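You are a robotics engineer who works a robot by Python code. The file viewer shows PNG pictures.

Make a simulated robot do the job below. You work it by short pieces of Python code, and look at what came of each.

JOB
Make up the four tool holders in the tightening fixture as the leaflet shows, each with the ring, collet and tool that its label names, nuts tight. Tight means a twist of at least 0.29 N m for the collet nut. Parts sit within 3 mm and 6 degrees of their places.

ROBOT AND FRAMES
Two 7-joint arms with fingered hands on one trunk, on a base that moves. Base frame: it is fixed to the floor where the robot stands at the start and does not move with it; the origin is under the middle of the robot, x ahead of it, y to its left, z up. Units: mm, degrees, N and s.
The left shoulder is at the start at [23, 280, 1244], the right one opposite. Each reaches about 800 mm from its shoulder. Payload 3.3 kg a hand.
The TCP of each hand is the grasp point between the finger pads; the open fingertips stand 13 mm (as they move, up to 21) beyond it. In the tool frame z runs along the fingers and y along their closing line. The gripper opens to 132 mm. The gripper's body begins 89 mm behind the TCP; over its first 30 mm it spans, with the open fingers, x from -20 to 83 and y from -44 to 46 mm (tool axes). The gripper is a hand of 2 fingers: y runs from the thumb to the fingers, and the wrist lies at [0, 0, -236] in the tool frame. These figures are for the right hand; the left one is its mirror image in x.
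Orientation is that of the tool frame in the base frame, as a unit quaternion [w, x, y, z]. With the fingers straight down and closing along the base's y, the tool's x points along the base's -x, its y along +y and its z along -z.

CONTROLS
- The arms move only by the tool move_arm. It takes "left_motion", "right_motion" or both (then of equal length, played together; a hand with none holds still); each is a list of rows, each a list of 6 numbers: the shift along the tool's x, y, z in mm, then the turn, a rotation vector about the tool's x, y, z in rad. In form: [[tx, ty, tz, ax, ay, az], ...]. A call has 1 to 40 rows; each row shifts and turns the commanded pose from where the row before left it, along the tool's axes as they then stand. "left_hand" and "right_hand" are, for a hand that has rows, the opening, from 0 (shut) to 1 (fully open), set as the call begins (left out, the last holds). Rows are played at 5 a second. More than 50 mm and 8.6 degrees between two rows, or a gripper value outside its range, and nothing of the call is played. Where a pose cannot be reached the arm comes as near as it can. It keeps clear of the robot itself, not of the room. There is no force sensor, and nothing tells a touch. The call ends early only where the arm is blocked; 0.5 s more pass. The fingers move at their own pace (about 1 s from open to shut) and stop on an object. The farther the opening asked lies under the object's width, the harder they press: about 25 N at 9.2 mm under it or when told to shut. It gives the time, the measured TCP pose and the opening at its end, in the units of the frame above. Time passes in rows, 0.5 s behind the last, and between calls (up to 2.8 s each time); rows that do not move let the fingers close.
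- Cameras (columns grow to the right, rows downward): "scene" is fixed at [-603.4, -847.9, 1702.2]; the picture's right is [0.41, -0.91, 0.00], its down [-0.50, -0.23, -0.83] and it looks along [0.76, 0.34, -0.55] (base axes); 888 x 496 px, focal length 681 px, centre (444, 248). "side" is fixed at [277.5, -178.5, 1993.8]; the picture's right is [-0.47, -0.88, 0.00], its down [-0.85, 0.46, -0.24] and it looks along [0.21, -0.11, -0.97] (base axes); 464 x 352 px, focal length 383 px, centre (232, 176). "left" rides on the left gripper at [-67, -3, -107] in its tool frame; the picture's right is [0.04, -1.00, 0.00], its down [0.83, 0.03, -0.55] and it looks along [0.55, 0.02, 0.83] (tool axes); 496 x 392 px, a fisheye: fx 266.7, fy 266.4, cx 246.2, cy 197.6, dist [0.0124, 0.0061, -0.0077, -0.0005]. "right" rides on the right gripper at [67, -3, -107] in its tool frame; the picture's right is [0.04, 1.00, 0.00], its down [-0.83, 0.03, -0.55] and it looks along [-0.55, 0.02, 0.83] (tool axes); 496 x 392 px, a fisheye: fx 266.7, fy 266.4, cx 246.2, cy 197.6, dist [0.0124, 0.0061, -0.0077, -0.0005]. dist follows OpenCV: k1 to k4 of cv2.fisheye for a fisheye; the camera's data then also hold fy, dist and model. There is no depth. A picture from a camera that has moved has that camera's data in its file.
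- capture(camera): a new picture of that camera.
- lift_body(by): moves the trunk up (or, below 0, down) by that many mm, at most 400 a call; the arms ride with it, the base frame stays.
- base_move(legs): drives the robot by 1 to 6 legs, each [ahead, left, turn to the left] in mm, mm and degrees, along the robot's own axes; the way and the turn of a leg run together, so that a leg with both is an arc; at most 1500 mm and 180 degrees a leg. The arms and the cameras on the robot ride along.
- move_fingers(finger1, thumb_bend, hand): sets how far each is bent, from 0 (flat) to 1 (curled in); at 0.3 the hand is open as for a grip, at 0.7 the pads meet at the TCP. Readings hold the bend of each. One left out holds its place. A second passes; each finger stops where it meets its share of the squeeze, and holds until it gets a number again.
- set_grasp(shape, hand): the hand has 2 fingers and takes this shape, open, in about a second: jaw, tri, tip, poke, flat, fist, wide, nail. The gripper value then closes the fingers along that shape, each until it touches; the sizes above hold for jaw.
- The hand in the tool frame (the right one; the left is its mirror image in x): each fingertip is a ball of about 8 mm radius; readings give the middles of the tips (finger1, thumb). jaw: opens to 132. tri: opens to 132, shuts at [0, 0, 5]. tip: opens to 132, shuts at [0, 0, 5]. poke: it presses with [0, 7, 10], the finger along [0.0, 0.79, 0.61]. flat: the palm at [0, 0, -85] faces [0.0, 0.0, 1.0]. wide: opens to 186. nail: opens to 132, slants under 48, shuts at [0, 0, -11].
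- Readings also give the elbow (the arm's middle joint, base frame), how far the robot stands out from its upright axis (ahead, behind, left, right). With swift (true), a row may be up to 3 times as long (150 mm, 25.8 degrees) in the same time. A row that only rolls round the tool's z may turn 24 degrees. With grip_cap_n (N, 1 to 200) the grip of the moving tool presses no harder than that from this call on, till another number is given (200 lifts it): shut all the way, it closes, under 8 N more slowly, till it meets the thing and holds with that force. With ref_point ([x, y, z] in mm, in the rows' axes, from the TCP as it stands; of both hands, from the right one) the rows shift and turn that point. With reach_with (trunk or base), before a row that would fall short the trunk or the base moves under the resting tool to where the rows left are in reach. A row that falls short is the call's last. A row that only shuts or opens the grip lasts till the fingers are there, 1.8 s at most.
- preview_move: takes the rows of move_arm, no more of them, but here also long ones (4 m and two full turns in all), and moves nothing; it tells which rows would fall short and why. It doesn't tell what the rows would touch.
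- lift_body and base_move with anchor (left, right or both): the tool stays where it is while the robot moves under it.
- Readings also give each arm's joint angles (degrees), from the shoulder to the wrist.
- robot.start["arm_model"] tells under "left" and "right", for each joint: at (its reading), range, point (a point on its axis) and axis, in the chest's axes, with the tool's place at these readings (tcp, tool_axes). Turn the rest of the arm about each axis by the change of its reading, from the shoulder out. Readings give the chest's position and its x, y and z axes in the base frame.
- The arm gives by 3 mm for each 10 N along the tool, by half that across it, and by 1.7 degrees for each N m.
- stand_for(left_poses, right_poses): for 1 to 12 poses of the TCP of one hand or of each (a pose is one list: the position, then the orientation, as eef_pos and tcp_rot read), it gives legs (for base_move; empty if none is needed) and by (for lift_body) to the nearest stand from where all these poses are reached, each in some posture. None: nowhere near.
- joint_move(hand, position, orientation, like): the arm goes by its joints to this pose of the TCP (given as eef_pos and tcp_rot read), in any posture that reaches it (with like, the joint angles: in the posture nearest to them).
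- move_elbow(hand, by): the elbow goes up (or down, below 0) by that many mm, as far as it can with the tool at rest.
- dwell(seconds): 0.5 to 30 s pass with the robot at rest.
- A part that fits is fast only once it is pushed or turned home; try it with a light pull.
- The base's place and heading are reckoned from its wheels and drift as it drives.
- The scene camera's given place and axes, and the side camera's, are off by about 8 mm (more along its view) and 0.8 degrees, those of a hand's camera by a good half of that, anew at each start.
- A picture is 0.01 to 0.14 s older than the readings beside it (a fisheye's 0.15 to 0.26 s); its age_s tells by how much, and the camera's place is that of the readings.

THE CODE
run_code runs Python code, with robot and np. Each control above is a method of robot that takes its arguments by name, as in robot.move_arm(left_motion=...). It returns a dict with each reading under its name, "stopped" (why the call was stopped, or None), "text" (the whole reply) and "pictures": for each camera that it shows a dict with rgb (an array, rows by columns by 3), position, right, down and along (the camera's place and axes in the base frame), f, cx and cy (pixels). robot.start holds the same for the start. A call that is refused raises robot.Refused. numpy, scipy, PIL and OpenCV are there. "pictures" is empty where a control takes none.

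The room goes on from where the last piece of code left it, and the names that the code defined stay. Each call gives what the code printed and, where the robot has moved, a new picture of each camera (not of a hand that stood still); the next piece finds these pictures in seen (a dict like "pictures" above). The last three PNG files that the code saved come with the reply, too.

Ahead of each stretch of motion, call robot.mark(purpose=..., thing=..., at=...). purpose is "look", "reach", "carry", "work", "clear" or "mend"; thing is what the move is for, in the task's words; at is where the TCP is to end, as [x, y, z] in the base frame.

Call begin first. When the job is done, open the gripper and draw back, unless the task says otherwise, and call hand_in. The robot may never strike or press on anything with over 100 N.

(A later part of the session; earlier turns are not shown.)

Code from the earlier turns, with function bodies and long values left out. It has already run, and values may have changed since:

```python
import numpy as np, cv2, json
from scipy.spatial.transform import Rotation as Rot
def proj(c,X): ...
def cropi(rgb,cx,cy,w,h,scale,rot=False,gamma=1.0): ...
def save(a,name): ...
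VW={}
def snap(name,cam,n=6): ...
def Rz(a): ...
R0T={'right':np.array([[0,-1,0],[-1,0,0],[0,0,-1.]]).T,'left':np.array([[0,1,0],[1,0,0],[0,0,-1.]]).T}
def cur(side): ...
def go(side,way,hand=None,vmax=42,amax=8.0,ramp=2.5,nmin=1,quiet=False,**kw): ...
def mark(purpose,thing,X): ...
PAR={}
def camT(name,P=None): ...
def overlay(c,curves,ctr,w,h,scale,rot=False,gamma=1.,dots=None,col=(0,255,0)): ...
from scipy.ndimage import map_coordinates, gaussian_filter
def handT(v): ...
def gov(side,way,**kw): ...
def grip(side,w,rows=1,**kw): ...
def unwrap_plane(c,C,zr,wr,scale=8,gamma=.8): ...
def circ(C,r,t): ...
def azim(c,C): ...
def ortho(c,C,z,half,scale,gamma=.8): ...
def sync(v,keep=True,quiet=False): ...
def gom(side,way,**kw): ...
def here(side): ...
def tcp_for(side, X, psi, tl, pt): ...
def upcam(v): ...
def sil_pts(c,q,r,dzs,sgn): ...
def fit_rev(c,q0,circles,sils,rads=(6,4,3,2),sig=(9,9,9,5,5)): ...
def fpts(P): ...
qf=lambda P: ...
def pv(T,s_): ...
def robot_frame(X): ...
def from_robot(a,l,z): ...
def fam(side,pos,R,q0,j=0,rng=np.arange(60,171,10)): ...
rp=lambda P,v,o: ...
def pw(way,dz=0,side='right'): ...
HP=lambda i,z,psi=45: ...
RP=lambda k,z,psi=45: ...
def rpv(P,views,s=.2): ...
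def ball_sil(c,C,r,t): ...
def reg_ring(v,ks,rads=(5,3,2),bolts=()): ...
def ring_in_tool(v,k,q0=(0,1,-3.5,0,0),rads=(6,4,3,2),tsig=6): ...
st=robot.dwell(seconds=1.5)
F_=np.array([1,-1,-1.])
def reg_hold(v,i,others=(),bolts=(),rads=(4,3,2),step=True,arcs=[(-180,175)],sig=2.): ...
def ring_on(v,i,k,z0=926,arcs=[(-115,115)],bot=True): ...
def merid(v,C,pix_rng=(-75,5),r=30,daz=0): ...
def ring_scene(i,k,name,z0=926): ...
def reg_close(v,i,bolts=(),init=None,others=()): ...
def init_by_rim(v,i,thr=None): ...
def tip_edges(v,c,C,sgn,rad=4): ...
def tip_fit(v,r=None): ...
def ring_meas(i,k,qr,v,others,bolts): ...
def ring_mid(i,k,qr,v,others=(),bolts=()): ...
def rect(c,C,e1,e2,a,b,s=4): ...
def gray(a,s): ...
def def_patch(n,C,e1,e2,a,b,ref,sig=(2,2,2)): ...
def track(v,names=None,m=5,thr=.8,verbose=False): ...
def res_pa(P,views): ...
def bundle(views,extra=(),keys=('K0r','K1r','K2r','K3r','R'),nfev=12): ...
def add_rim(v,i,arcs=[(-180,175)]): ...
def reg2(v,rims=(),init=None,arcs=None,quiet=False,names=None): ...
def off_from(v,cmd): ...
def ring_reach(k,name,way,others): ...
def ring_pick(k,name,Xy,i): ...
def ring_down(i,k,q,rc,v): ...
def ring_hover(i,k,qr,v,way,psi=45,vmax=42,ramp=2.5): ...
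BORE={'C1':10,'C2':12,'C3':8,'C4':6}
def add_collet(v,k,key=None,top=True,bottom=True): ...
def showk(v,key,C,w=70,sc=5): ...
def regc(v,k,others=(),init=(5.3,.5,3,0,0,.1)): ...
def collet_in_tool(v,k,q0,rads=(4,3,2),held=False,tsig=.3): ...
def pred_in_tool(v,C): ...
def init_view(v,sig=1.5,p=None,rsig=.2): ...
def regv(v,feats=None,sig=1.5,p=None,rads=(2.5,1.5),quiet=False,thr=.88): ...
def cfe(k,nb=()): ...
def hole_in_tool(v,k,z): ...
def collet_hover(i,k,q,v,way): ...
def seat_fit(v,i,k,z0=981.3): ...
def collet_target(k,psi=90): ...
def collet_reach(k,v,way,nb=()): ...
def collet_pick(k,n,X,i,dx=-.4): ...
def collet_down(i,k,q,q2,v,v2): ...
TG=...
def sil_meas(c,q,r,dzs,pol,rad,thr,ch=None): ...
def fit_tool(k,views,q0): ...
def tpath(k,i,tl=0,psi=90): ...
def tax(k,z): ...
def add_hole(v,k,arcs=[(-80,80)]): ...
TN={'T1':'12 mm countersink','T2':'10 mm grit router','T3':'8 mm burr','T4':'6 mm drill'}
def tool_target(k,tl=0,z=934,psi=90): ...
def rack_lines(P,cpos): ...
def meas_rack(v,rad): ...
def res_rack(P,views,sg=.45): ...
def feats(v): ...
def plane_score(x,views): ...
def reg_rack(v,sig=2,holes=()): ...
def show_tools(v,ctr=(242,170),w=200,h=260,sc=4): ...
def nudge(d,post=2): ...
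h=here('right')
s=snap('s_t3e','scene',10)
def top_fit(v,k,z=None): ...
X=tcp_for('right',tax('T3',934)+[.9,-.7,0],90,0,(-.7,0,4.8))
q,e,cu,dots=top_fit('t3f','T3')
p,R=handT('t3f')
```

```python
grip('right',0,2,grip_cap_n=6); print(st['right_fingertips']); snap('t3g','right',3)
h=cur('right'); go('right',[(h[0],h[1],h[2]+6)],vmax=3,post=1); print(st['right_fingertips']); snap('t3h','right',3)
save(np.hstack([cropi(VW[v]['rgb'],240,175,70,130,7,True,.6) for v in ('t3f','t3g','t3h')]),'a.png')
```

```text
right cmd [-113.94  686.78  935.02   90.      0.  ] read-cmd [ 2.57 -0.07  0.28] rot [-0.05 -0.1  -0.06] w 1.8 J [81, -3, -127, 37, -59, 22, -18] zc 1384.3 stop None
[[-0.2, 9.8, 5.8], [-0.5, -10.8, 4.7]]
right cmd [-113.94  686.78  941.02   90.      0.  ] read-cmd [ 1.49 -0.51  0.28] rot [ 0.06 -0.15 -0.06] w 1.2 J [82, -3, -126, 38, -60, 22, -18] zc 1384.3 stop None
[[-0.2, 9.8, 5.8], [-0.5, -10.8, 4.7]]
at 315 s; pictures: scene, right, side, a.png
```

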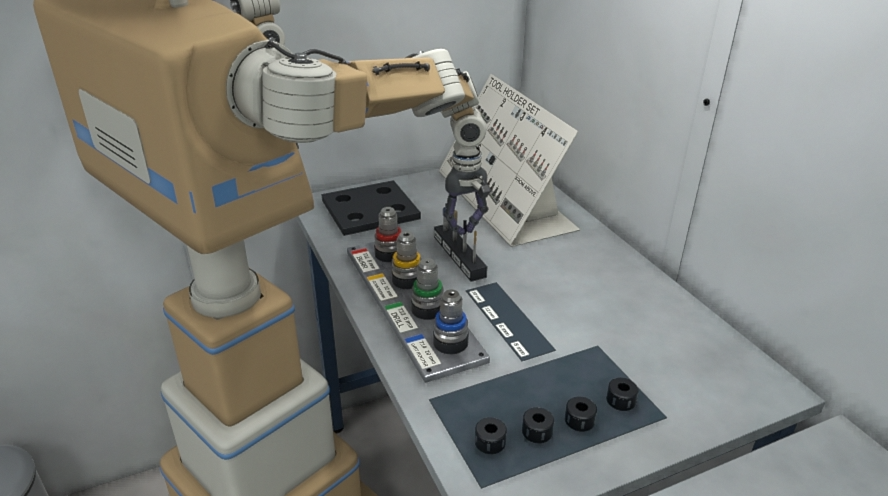

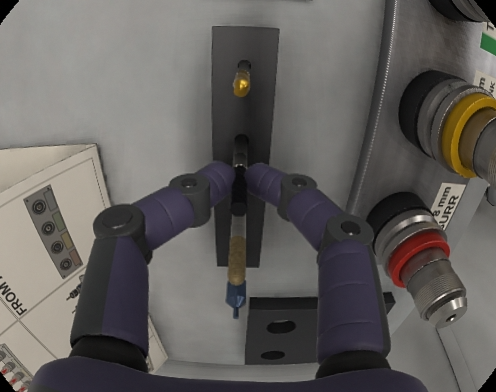

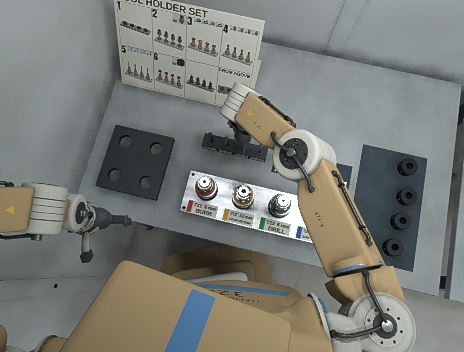

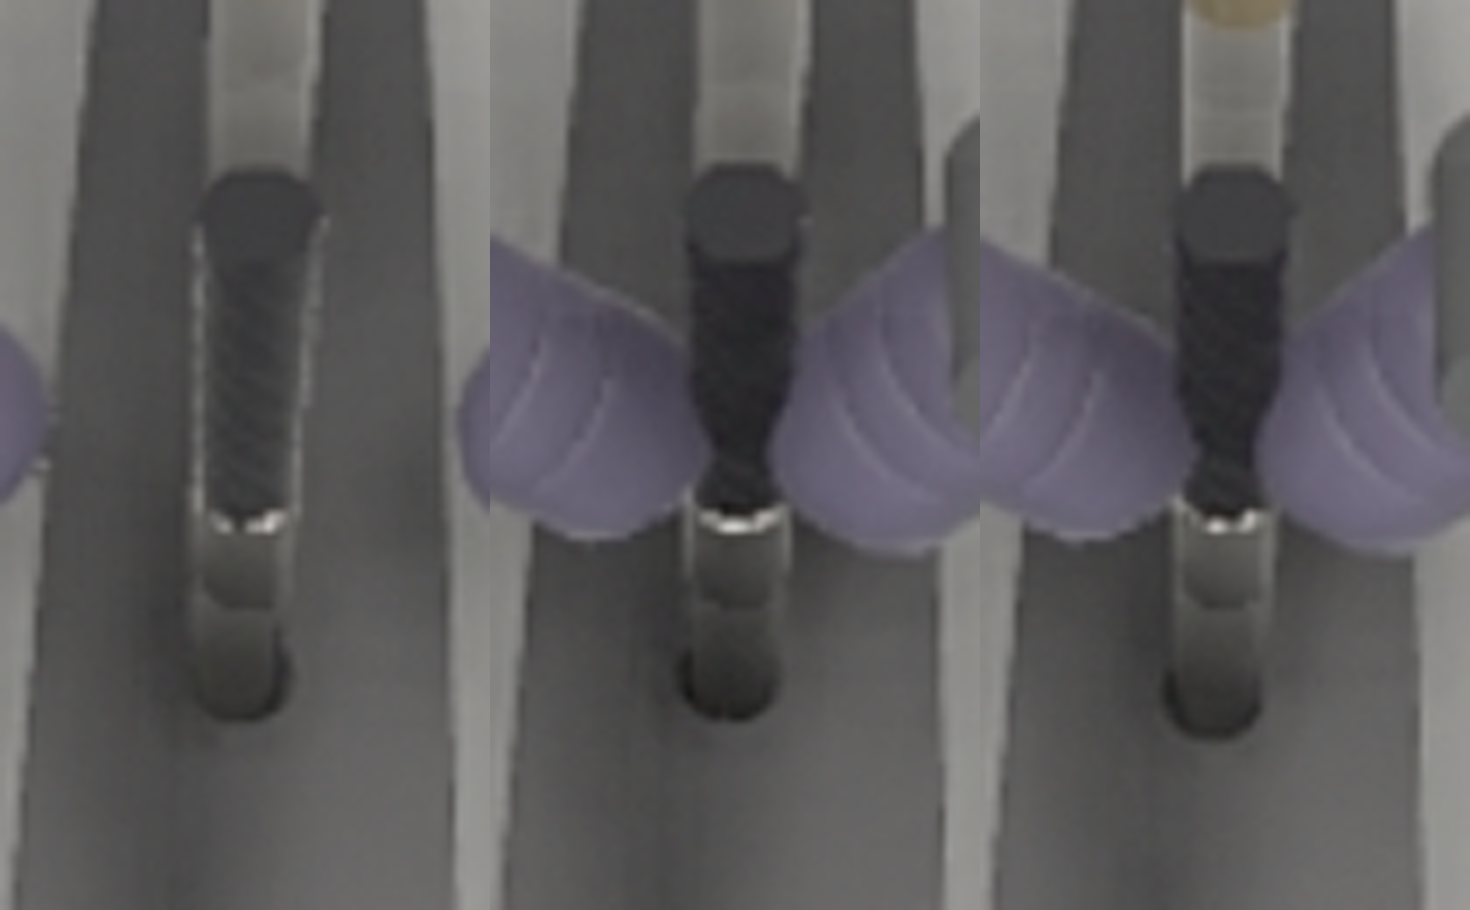

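```python
mark('carry',TN['T3'],HP(0,1005))
h=cur('right'); go('right',[(h[0],h[1],h[2]+34)],vmax=6,ramp=3,post=1); print(st['right_fingertips']); snap('t3i','right',5); s=snap('s_t3i','scene',10); s['cam']='sc'; s['stand']=0
save(np.hstack([cropi(VW[v]['rgb'],240,165,70,130,7,True,.6) for v in ('t3h','t3i')]+[cv2.resize(unwrap_plane(camT('s_t3i'),tax('T3',930),(870,1010),20,7),(260,910))]),'a.png')
```

```text
right cmd [-113.94  686.78  975.02   90.      0.  ] read-cmd [3.44 0.17 1.48] rot [ 0.06 -0.15 -0.06] w 1.2 J [89, 1, -125, 49, -62, 21, -14] zc 1381.6 stop None
[[-0.2, 9.8, 5.8], [-0.5, -10.8, 4.7]]
at 317 s; pictures: scene, right, side, a.png
```

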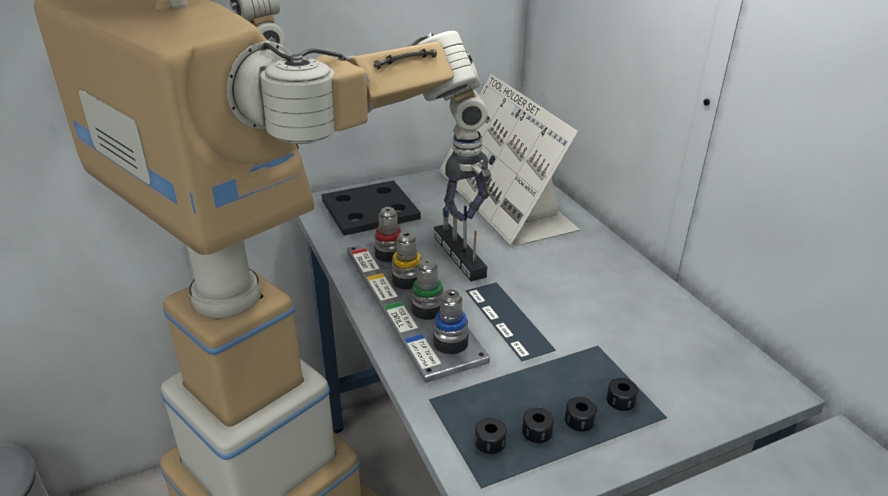

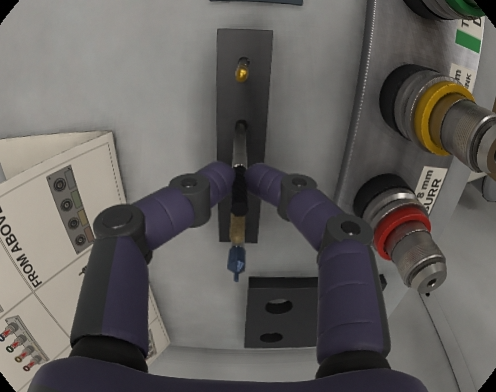

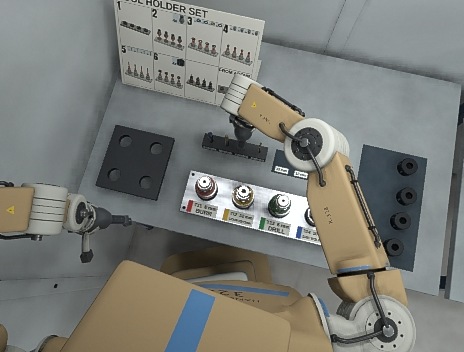

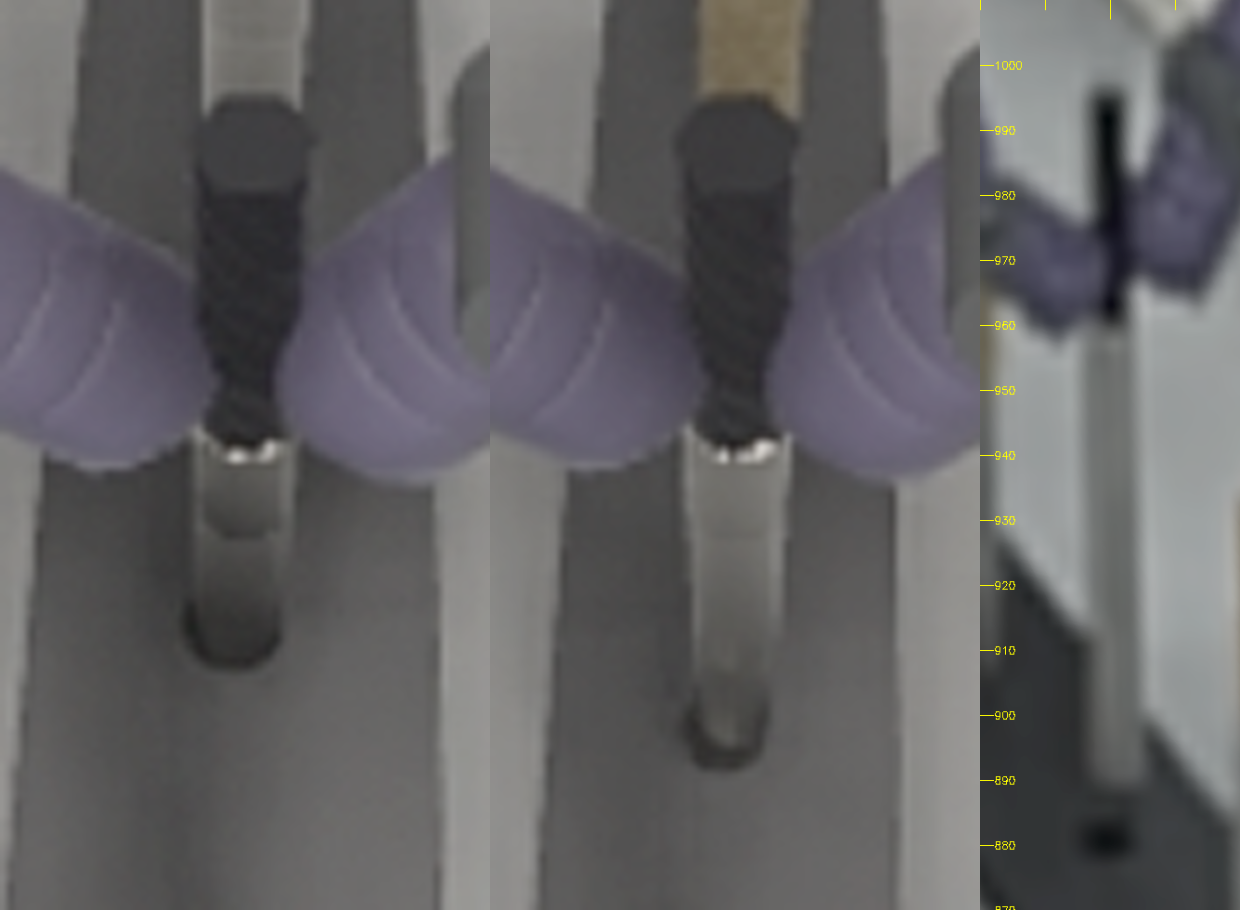

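```python
for k in TG: TG[k]['L']=TG[k]['top']-851.8
def end_fit(c,k,C0,pol=0,thr=3,rads=(5,3,2),arcs=[(-80,80)]):
    r=TG[k]['d']/2-.25
    q,e,cu,dots=fit_rev(c,np.r_[C0,0,0],[(0,r,arcs,pol,thr,.35)],[(TG[k]['d']/2,4,22,0,thr,.5)],rads,sig=(3,3,.01,1,1)); return q,e,cu,dots
def tool_in_hand(v,k,ztop,top0,end0,pol=-1):
    c=upcam(v); L=TG[k]['L']
    qt,e1_,cu1,d1=fit_rev(c,np.r_[top0[:2],ztop,0,0],[(0,TG[k]['rc'],[(110,250)],1,6,.35)],[],(4,3,2),sig=(3,3,.01,.01,.01))
    qe,e2_,cu2,d2=end_fit(c,k,np.r_[end0[:2],ztop-L],pol)
    print(v,'top',qt[:3],e1_,'end',qe[:3],e2_,'lean',np.degrees((qt[:2]-qe[:2])/L))
    return qt[:3],qe[:3],overlay(c,cu1+cu2,(240,165),60,130,7,True,.6,np.r_[d1,d2])
t,e,im=tool_in_hand('t3i','T3',18.0,(-1,0),(-1,1))
reg_rack('t3i',1.); p,R=handT('t3i'); Pt=p+R@(t*F_); Pe=p+R@(e*F_); print(Pt,Pe)
c=camT('s_t3i'); ax=np.r_[Pt,np.degrees((Pt[:2]-Pe[:2])/104.2)]
cu=[sil_pts(c,ax,4,np.arange(-104.2,0,8),sg)[0] for sg in (1,-1)]+[circ(Pe,4,np.arange(0,360,30)),circ(Pt,3.5,np.arange(0,360,30)),circ(PAR['hT3'][:3],5,np.arange(0,360,30))]
save(np.hstack([im,overlay(c,cu,proj(c,(Pt+Pe)/2)[0],30,65,14,False,.7)]),'a.png')
```

```text
t3i top [-1.26 -0.9  18.  ] 0.31 end [ -1.95   1.17 -86.2 ] 0.82 lean [ 0.38 -1.14]
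t3i ['L0b', 'F0', 'F1'] res 0.29 0.17 hand [-108.37  686.28  977.53] moved [ 0.21  0.33 -1.23  0.01 -0.03  0.05] sd [0.47 0.28 0.33]
[-109.61  685.36  995.53] [-110.43  687.53  891.34]
at 317 s; pictures: a.png
```

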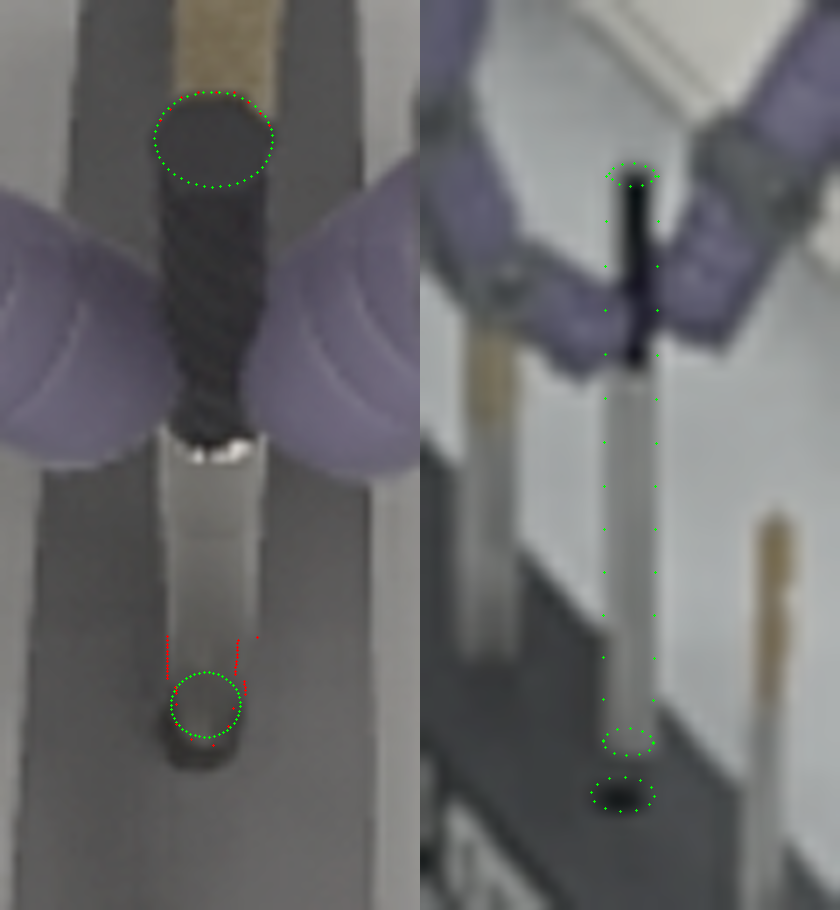

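```python
ROLL={'right':0.,'left':0.}
def Rtool(side,psi,tilt=0.):
    sg=-1 if side=='right' else 1
    return Rz(psi)@R0T[side]@Rot.from_euler('y',sg*tilt,degrees=True).as_matrix()@Rot.from_euler('x',ROLL[side],degrees=True).as_matrix()
sync('t3i',keep=False)
e=np.array([-1.2,1.4,-86.2]); ROLL['right']=-1.25
print('axis',Rtool('right',90)@((t-e)*F_))
def hole_of(v,i,k,z=None):
    z=z or PAR['hq%d'%i][2]+11.2; c=camT(v)
    q,e_,cu,dots=fit_rev(c,np.r_[PAR['hq%d'%i][:2],z,0,0],[(0,BORE[k]/2+.8,[(-115,115)],1,8,.35)],[],(5,3,2),sig=(2,2,.01,.01,.01)); return q[:3],e_
CH={i:hole_of(v,i,k)[0] for i,v,k in ((0,'c3f','C3'),(1,'c2f','C2'),(2,'c4f','C4'),(3,'c1f','C1'))}; print(CH)
X=tcp_for('right',CH[0]+[0,0,4],90,0,e*F_); print(X)
gom('right',[(-112,675,1003),(-148,600,1068),(X[0]+3,X[1]+8,X[2]+8),tuple(X)],vmax=22,ramp=4,post=3)
snap('t3j','right',6); regv('t3j',sig=2); sync('t3j'); s=snap('s_t3j','scene',10); s['cam']='sc'; s['stand']=0
c=camT('t3j'); p,R=handT('t3j'); Pe=p+R@(e*F_); print('end - hole',Pe-CH[0]); tt=np.arange(0,360,15)
cu=[circ(Pe,4,tt),circ(CH[0],4.8,tt),circ(CH[0],13.5,tt)]
cs=camT('s_t3j')
save(np.hstack([overlay(c,cu,(241,135),60,60,14,True,.7),cropi(c['rgb'],241,135,60,60,14,True,.7)]),'a.png'); save(overlay(cs,cu,proj(cs,Pe)[0],40,40,18,False,.7),'b.png')
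```

```text
sync t3i hand [-108.37  686.28  977.53] OFF [ 5.57 -0.5   2.51] rot [0.06 0.07 0.1 ]
axis [ -0.06  -0.03 104.23]
{0: array([-184.78,  536.09,  982.18]), 1: array([-74.96, 535.79, 981.79]), 2: array([ 34.05, 536.33, 981.54]), 3: array([145.67, 536.04, 981.38])}
[-183.58  536.57 1072.39]
right cmd [-187.75  537.71 1068.48   90.      0.  ] read-cmd [ 2.    0.47 -0.28] rot [-0.24  0.03 -0.16] w 1.2 J [103, -5, -112, 82, -68, 17, 20] zc 1381.9 stop None
t3j ['L0a', 'L0b', 'K0', 'K1', 'K2', 'F3', 'F6'] res 0.43  hand [-183.54  534.54 1072.39] moved from guess [-0.03 -2.04  0.04 -0.05 -0.04 -0.09]
sync t3j hand [-183.54  534.54 1072.39] OFF [ 4.21 -3.17  3.91] rot [ 0.    0.06 -0.04]
end - hole [-0.05 -2.02  4.  ]
at 320 s; pictures: scene, right, side, a.png, b.png
```

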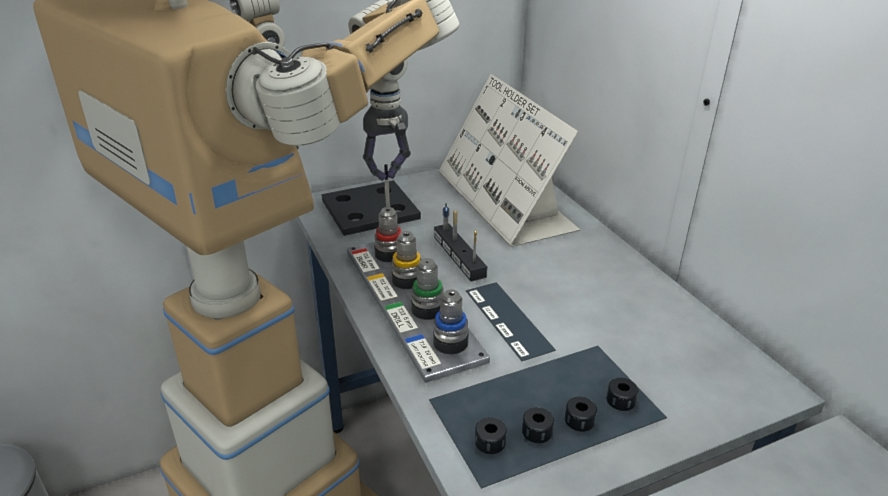

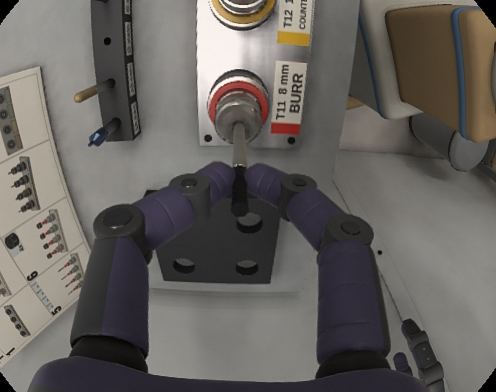

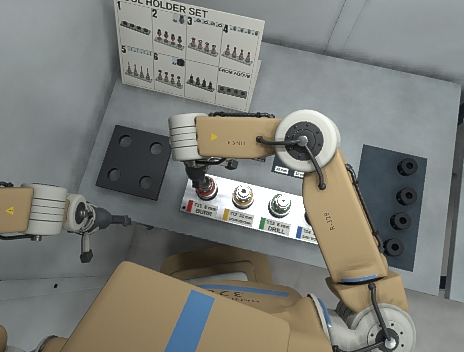

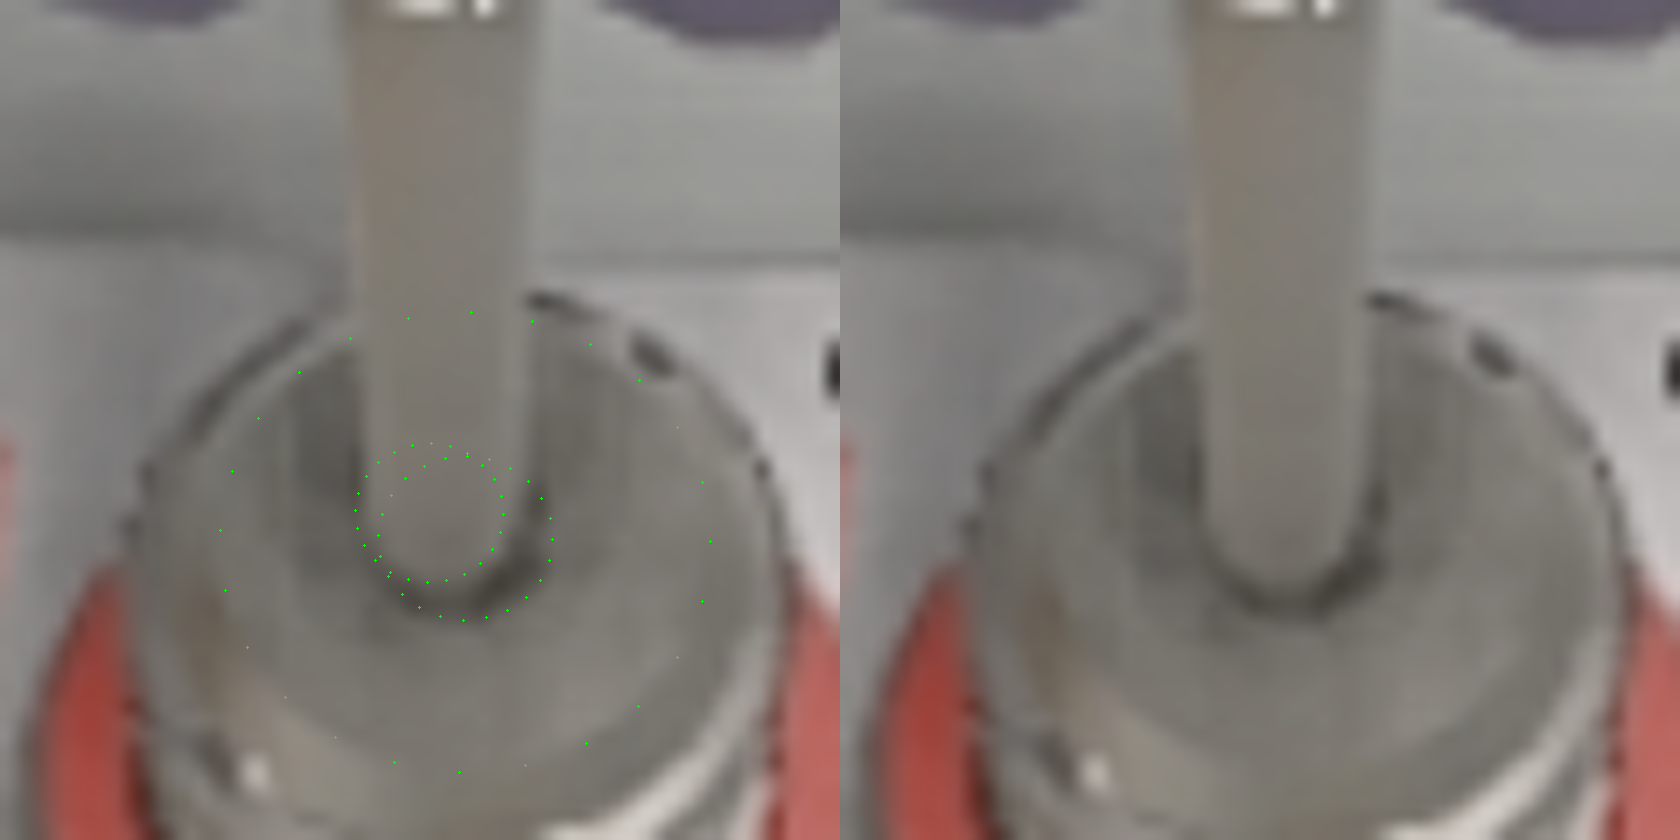

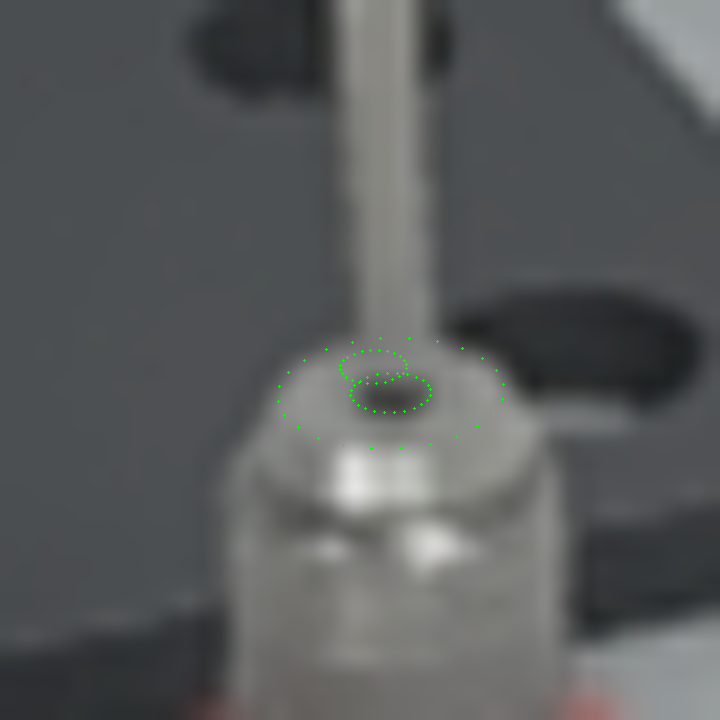

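```python
def stretch(a,lo=1,hi=99):
    l,h=np.percentile(a,[lo,hi]); return np.clip((a.astype(float)-l)/(h-l)*255,0,255).astype(np.uint8)
a=unwrap_plane(cs,CH[0],(940,1100),25,6,gamma=1.)
b=stretch(ortho(c,CH[0],CH[0][2],22,21.8,gamma=1.))
save(np.hstack([a[:959],b[:959]]),'a.png')
def ridge(c,C,zs,w=9):
    """middle of the bright or dark bar at these heights, on the upright plane through C"""
    az=np.radians(azim(c,np.r_[C[:2],0])); e_=np.array([-np.sin(az),np.cos(az),0]); g=c['rgb'].astype(float).mean(2); out=[]
    for z in zs:
        s=np.arange(-w,w+.01,.1); pr=0
        for dz in (-2,-1,0,1,2):
            p=proj(c,np.r_[C[:2],z+dz]+s[:,None]*e_); pr=pr+map_coordinates(g,[p[:,1],p[:,0]],order=3)/5
        d=np.gradient(pr); l=np.argmax(np.abs(d[:len(s)//2])); r=len(s)//2+np.argmax(np.abs(d[len(s)//2:])); out.append((z,(s[l]+s[r])/2,s[r]-s[l]))
    return np.array(out),e_
r,e_=ridge(cs,CH[0],np.arange(992,1090,6.)); print(e_); print(r.T)
print(ridge(cs,CH[0],np.arange(940,962,5.),26)[0].T)
```

```text
[0.32 0.95 0.  ]
[[ 992.    998.   1004.   1010.   1016.   1022.   1028.   1034.   1040.   1046.   1052.   1058.   1064.   1070.   1076.   1082.   1088.  ]
 [   1.15    1.15    1.1     0.6     0.25    0.3     0.35    0.45    0.7     0.85   -1.55    0.6    -0.1     1.      0.4     0.35    0.2 ]
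 [   8.9     8.5     8.4     8.8     8.5     8.8     8.9     8.9     8.6     8.9     3.1     5.2     0.2     6.      6.      6.7     6.6 ]]
[[940.   945.   950.   955.   960.  ]
 [ -0.25  -1.    -0.45  -0.25   0.7 ]
 [ 42.3   39.6   39.9   39.9    1.6 ]]
at 320 s; pictures: a.png
```

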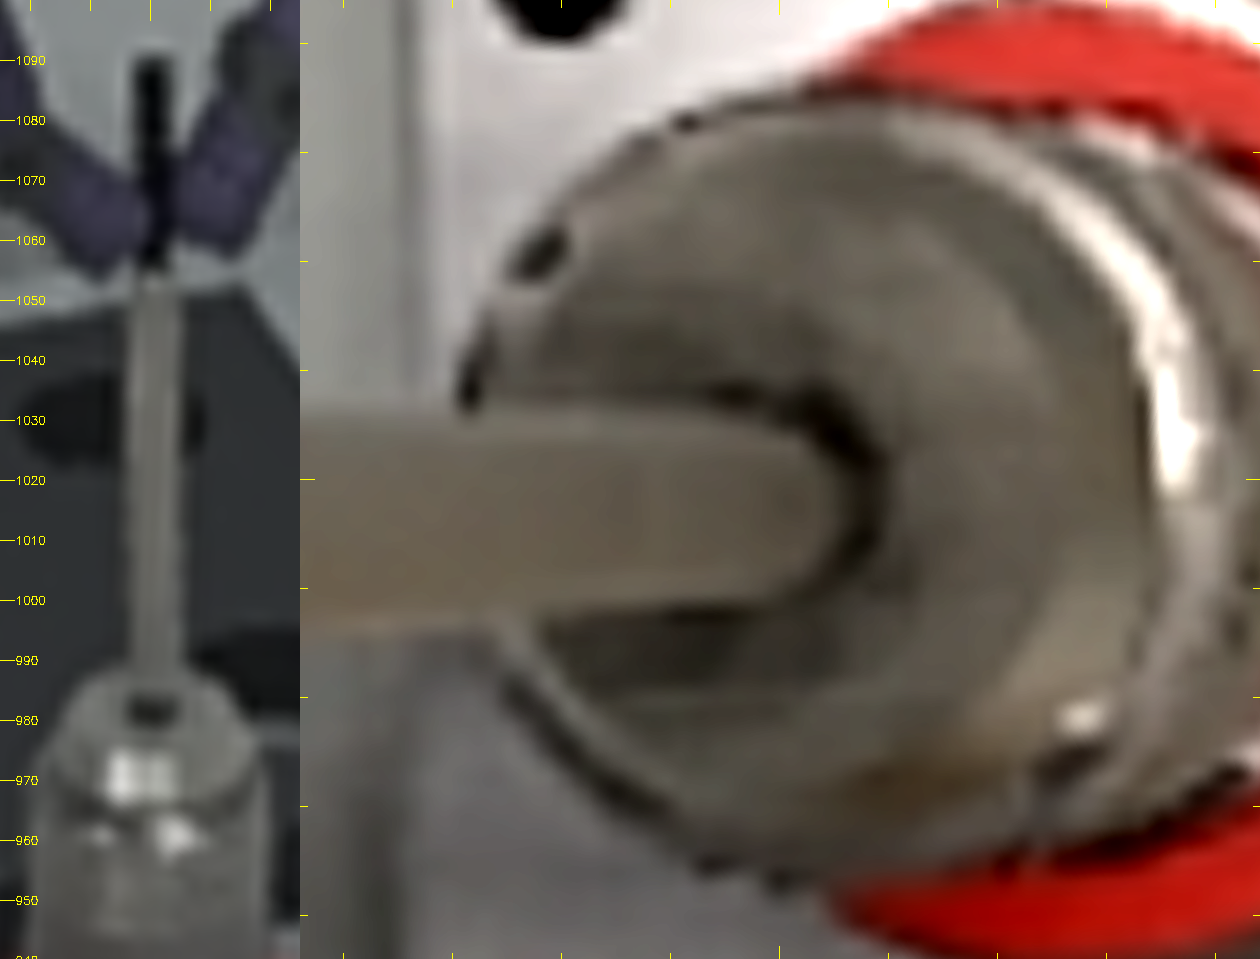

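```python
import inspect
from PIL import Image
q=VW['t3j']
im=Image.fromarray(np.clip(q['rgb'],0,255).astype(np.uint8)).resize((496*2,392*2),Image.LANCZOS); im.save('a.png')
s=robot.capture(camera='scene')['pictures']['scene']; Image.fromarray(s['rgb']).save('b.png')
print(list(VW.keys())[-12:]); print(st['text'])
```

```text
['t3b', 't3c', 't3d', 't3e', 's_t3e', 't3f', 't3g', 't3h', 't3i', 's_t3i', 't3j', 's_t3j']
time_s: 320.4
left_eef_pos: [515.2, 34.4, 1086.8]
left_tcp_rot: [0.001, 0.986, -0.17, -0.001]
left_width: 78.3
left_shape: jaw
left_bend: [0.47, 0.47]
left_fingertips: [[0.3, 45.1, 5.3], [0.0, -45.3, 5.2]]
left_joint angles: [128.9, 13.1, -139.4, 132.2, -38.2, 6.7, 104.9]
left_elbow: [532.3, 166.3, 1544.2]
right_eef_pos: [525.6, -226.0, 1068.2]
right_tcp_rot: [-0.005, -0.405, 0.914, 0.012]
right_width: 1.2
right_shape: jaw
right_bend: [0.69, 0.69]
right_fingertips: [[-0.2, 9.8, 5.8], [-0.5, -10.8, 4.7]]
right_joint angles: [103.2, -4.8, -112.5, 81.7, -67.9, 17.3, 19.9]
right_elbow: [394.4, -372.6, 1439.7]
right joints allow a turn about the tool's z of: [160.0, -160.0]
trunk travel left (down, up): [-665.0, 96.0]
robot x, y, heading: [184.6, -58.2, -19.3]
stands out: [435.0, 293.0, 400.0, 335.0]
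chest position: [187.6, -55.5, 1381.9]
chest axes: [[0.943, -0.3328, -0.0053], [0.3328, 0.943, -0.0007], [0.0052, -0.0011, 1.0]]
at 320 s; pictures: a.png, b.png
```

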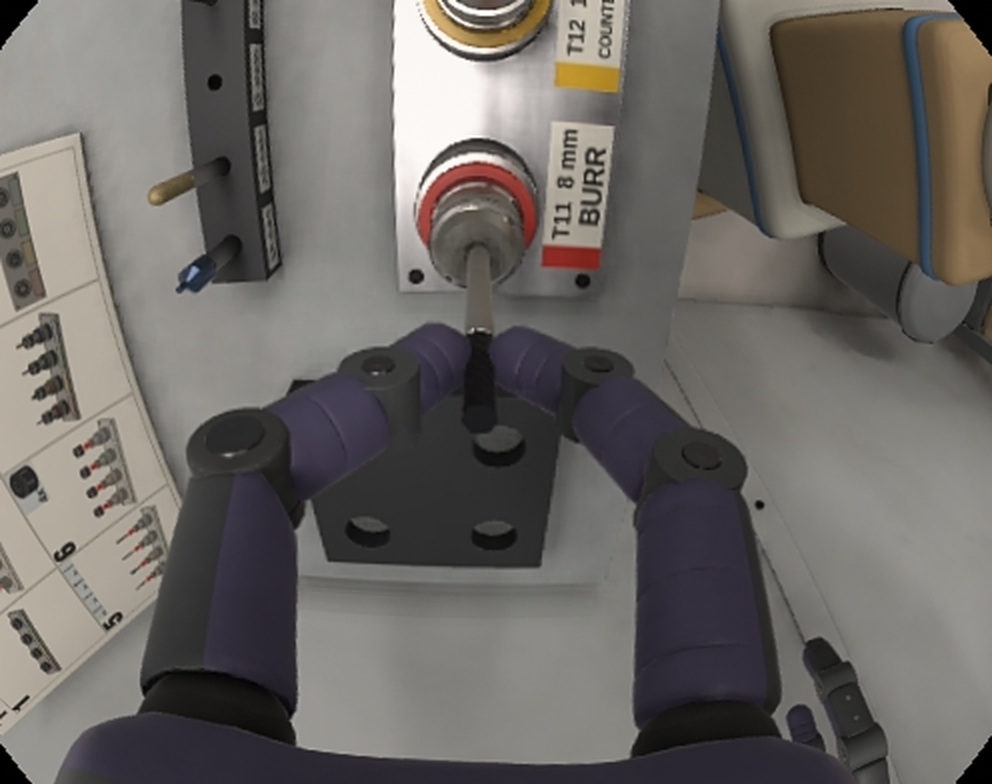

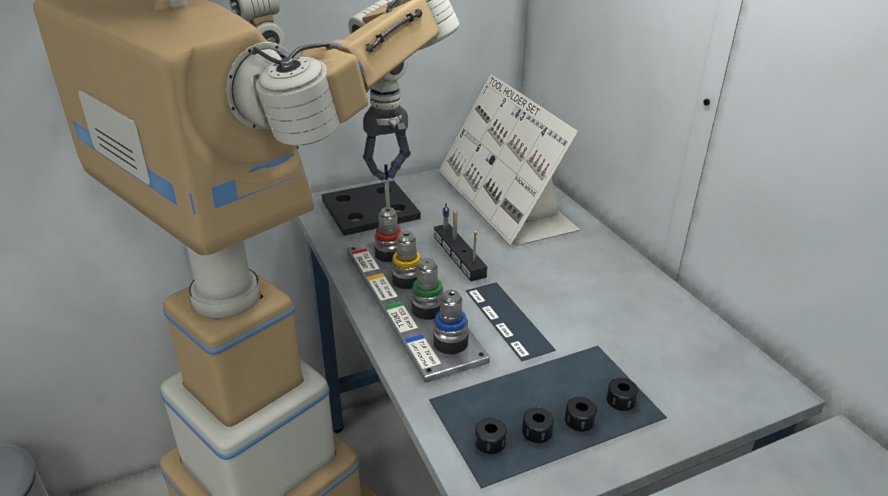

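```python
h=cur('right')
mark('work','8 mm burr into the T11 collet',(-183.5,535,1013))
go('right',[tuple(h[:3]+[0,.45,-2]),tuple(h[:3]+[0,.55,-10])],vmax=3,post=2)
def seeT(v,k,t0,e0):
    snap(v,'right'); regv(v); sync(v,keep=False)
    c=upcam(v)
    qt,e1_,cu1,d1=fit_rev(c,np.r_[t0,0,0],[(0,TG[k]['rc'],[(110,250)],1,6,.35)],[],(4,3,2),sig=(.3,3,3,.01,.01))
    print('top',qt[:3],e1_)
    return qt
seeT('t3k','T3',(-1.26,-.9,18),None)
a=np.hstack([cropi(VW[v]['rgb'],240,160,70,140,6,True,.7) for v in('t3j','t3k')]); save(a,'a.png')
```

```text
right cmd [-187.75  538.26 1058.48   90.      0.  ] read-cmd [ 1.51 -1.19  1.32] rot [-0.24  0.03 -0.16] w 1.2 J [102, -5, -113, 81, -67, 16, 20] zc 1381.9 stop None
t3k ['L0a', 'L0b', 'K0', 'K1', 'K2', 'F3', 'F6'] res 0.44  hand [-183.53  536.31 1062.11] moved from guess [-0.17  1.05 -0.18  0.03 -0.1  -0.1 ]
sync t3k hand [-183.53  536.31 1062.11] OFF [ 4.22 -1.95  3.63] rot [ 0.08  0.   -0.05]
top [-1.28 -0.84 17.87] 0.12
at 322 s; pictures: scene, right, side, a.png
```

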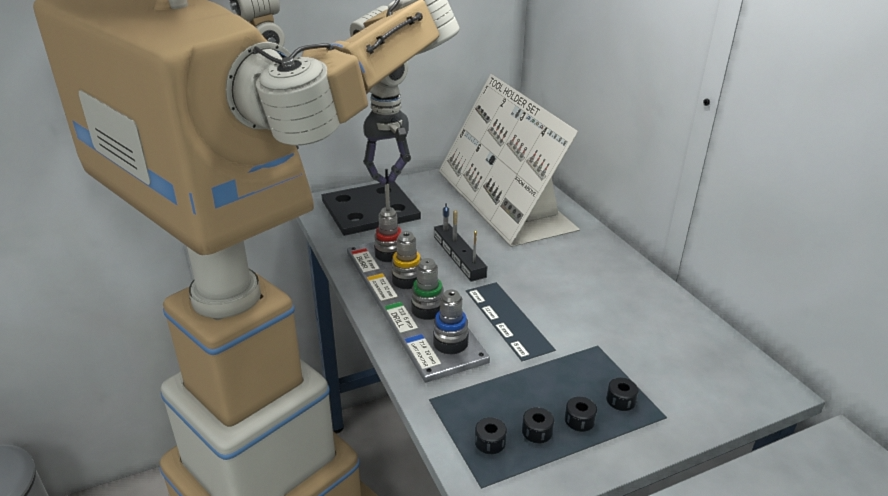

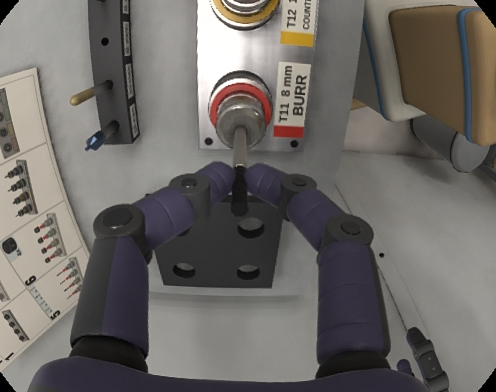

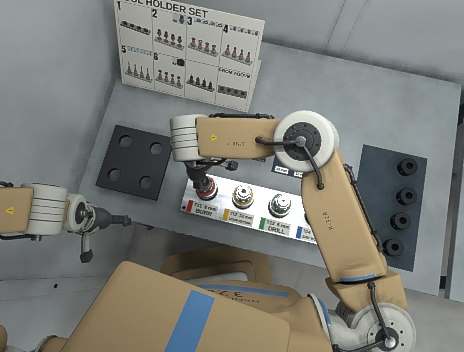

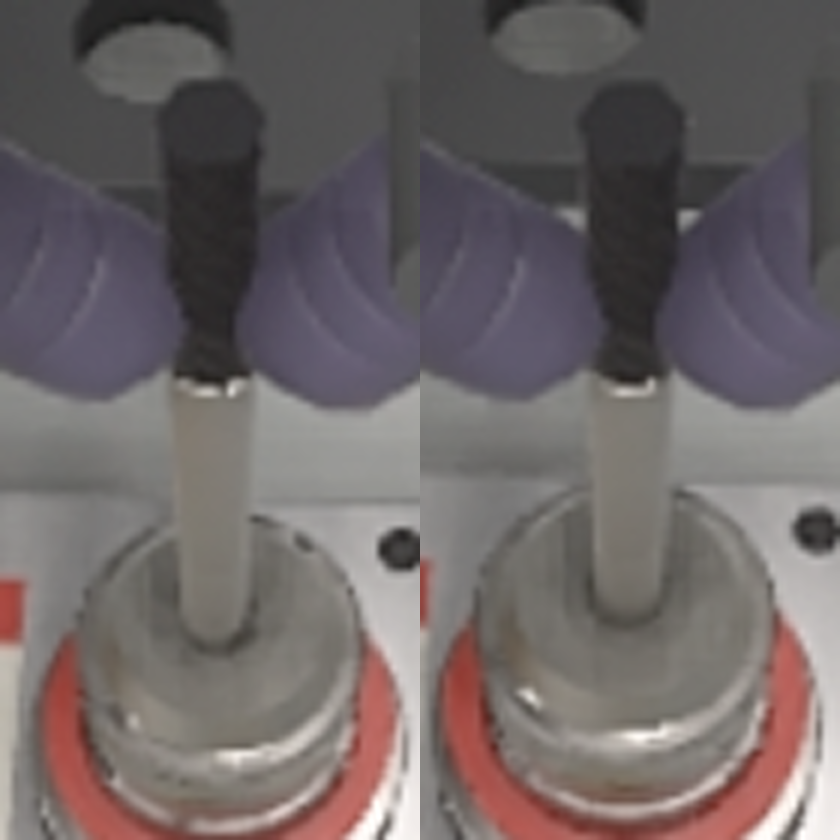

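```python
h=cur('right')
go('right',[tuple(h[:3]+[-.1,-.2,-10]),tuple(h[:3]+[-.2,-.3,-47])],vmax=9,post=2)
seeT('t3l','T3',(-1.26,-.9,18),None)
a=np.hstack([cropi(VW[v]['rgb'],240,160,70,140,6,True,.7) for v in('t3k','t3l')]); save(a,'a.png')
```

```text
right cmd [-187.95  537.96 1011.48   90.      0.  ] read-cmd [2.47 0.07 0.22] rot [-0.13 -0.01 -0.06] w 1.2 J [96, -6, -117, 77, -64, 12, 18] zc 1381.9 stop None
t3l ['L0a', 'L0b', 'K0', 'K1', 'K2', 'F6'] res 0.34  hand [-183.71  536.69 1014.67] moved from guess [-0.11  0.74 -0.36 -0.06 -0.07 -0.04]
sync t3l hand [-183.71  536.69 1014.67] OFF [ 4.23 -1.27  3.19] rot [-0.01  0.03  0.  ]
top [-1.24 -0.9  17.61] 0.09
at 324 s; pictures: scene, right, side, a.png
```

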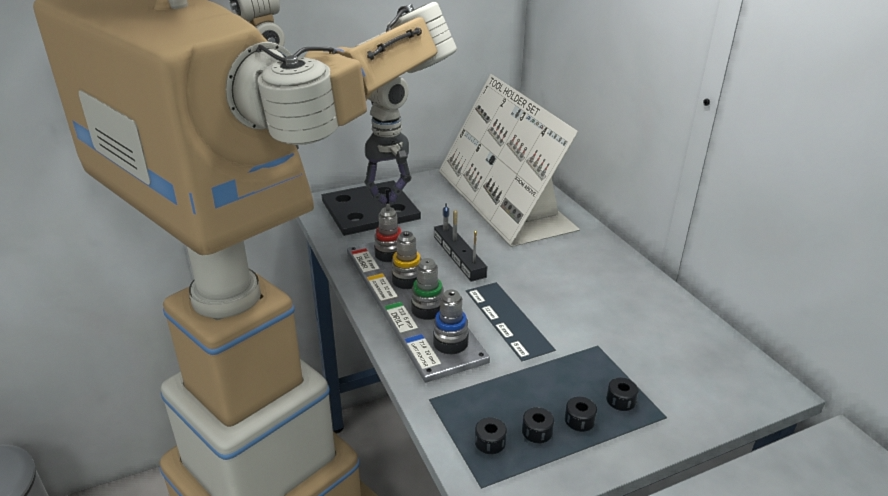

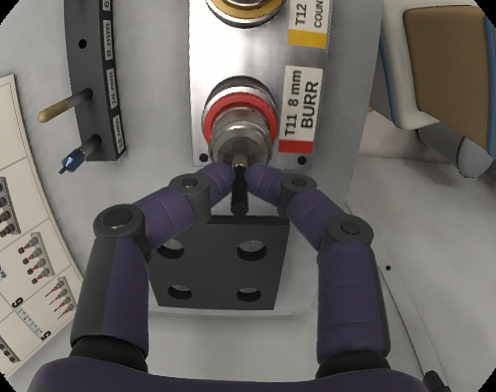

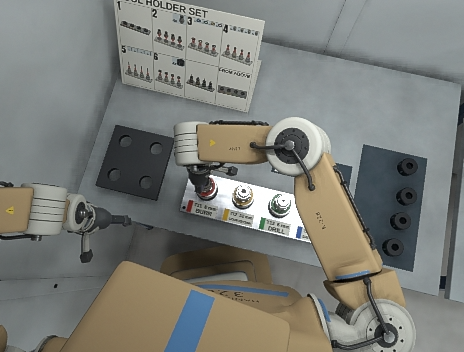

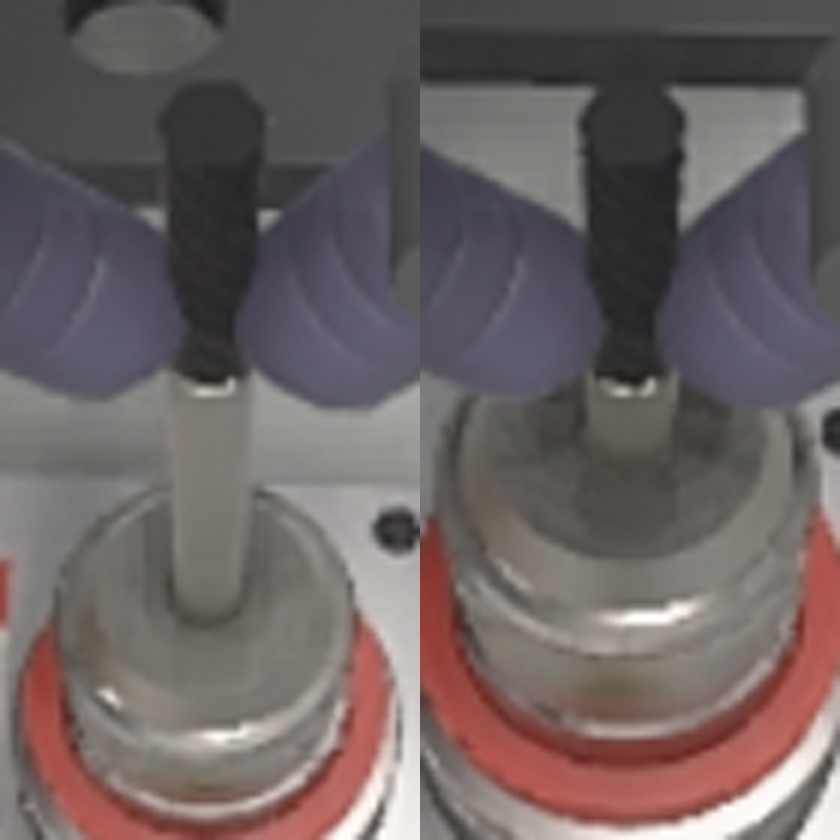

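```python
h=cur('right')
go('right',[tuple(h[:3]+[0,0,-5])],vmax=2.5,post=2)
qt=seeT('t3m','T3',(-1.26,-.9,20),None)
print('top z',handT('t3m')[0][2]+qt[2])
a=np.hstack([cropi(VW[v]['rgb'],240,160,70,140,6,True,.7) for v in('t3l','t3m')]); save(a,'a.png')
```

```text
right cmd [-187.95  537.96 1006.48   90.      0.  ] read-cmd [1.55 0.04 2.32] rot [-0.04  0.2  -0.06] w 1.2 J [95, -7, -117, 77, -64, 12, 18] zc 1381.9 stop None
t3m ['L0a', 'L0b', 'K0', 'K1', 'K2', 'F6'] res 0.32  hand [-183.72  536.52 1011.6 ] moved from guess [-0.03 -0.15  1.94 -0.06 -0.01 -0.08]
sync t3m hand [-183.72  536.52 1011.6 ] OFF [ 4.23 -1.44  5.12] rot [-0.01  0.09 -0.03]
top [-1.23 -0.87 18.32] 0.14
top z 1029.9193135557714
at 325 s; pictures: scene, right, side, a.png
```

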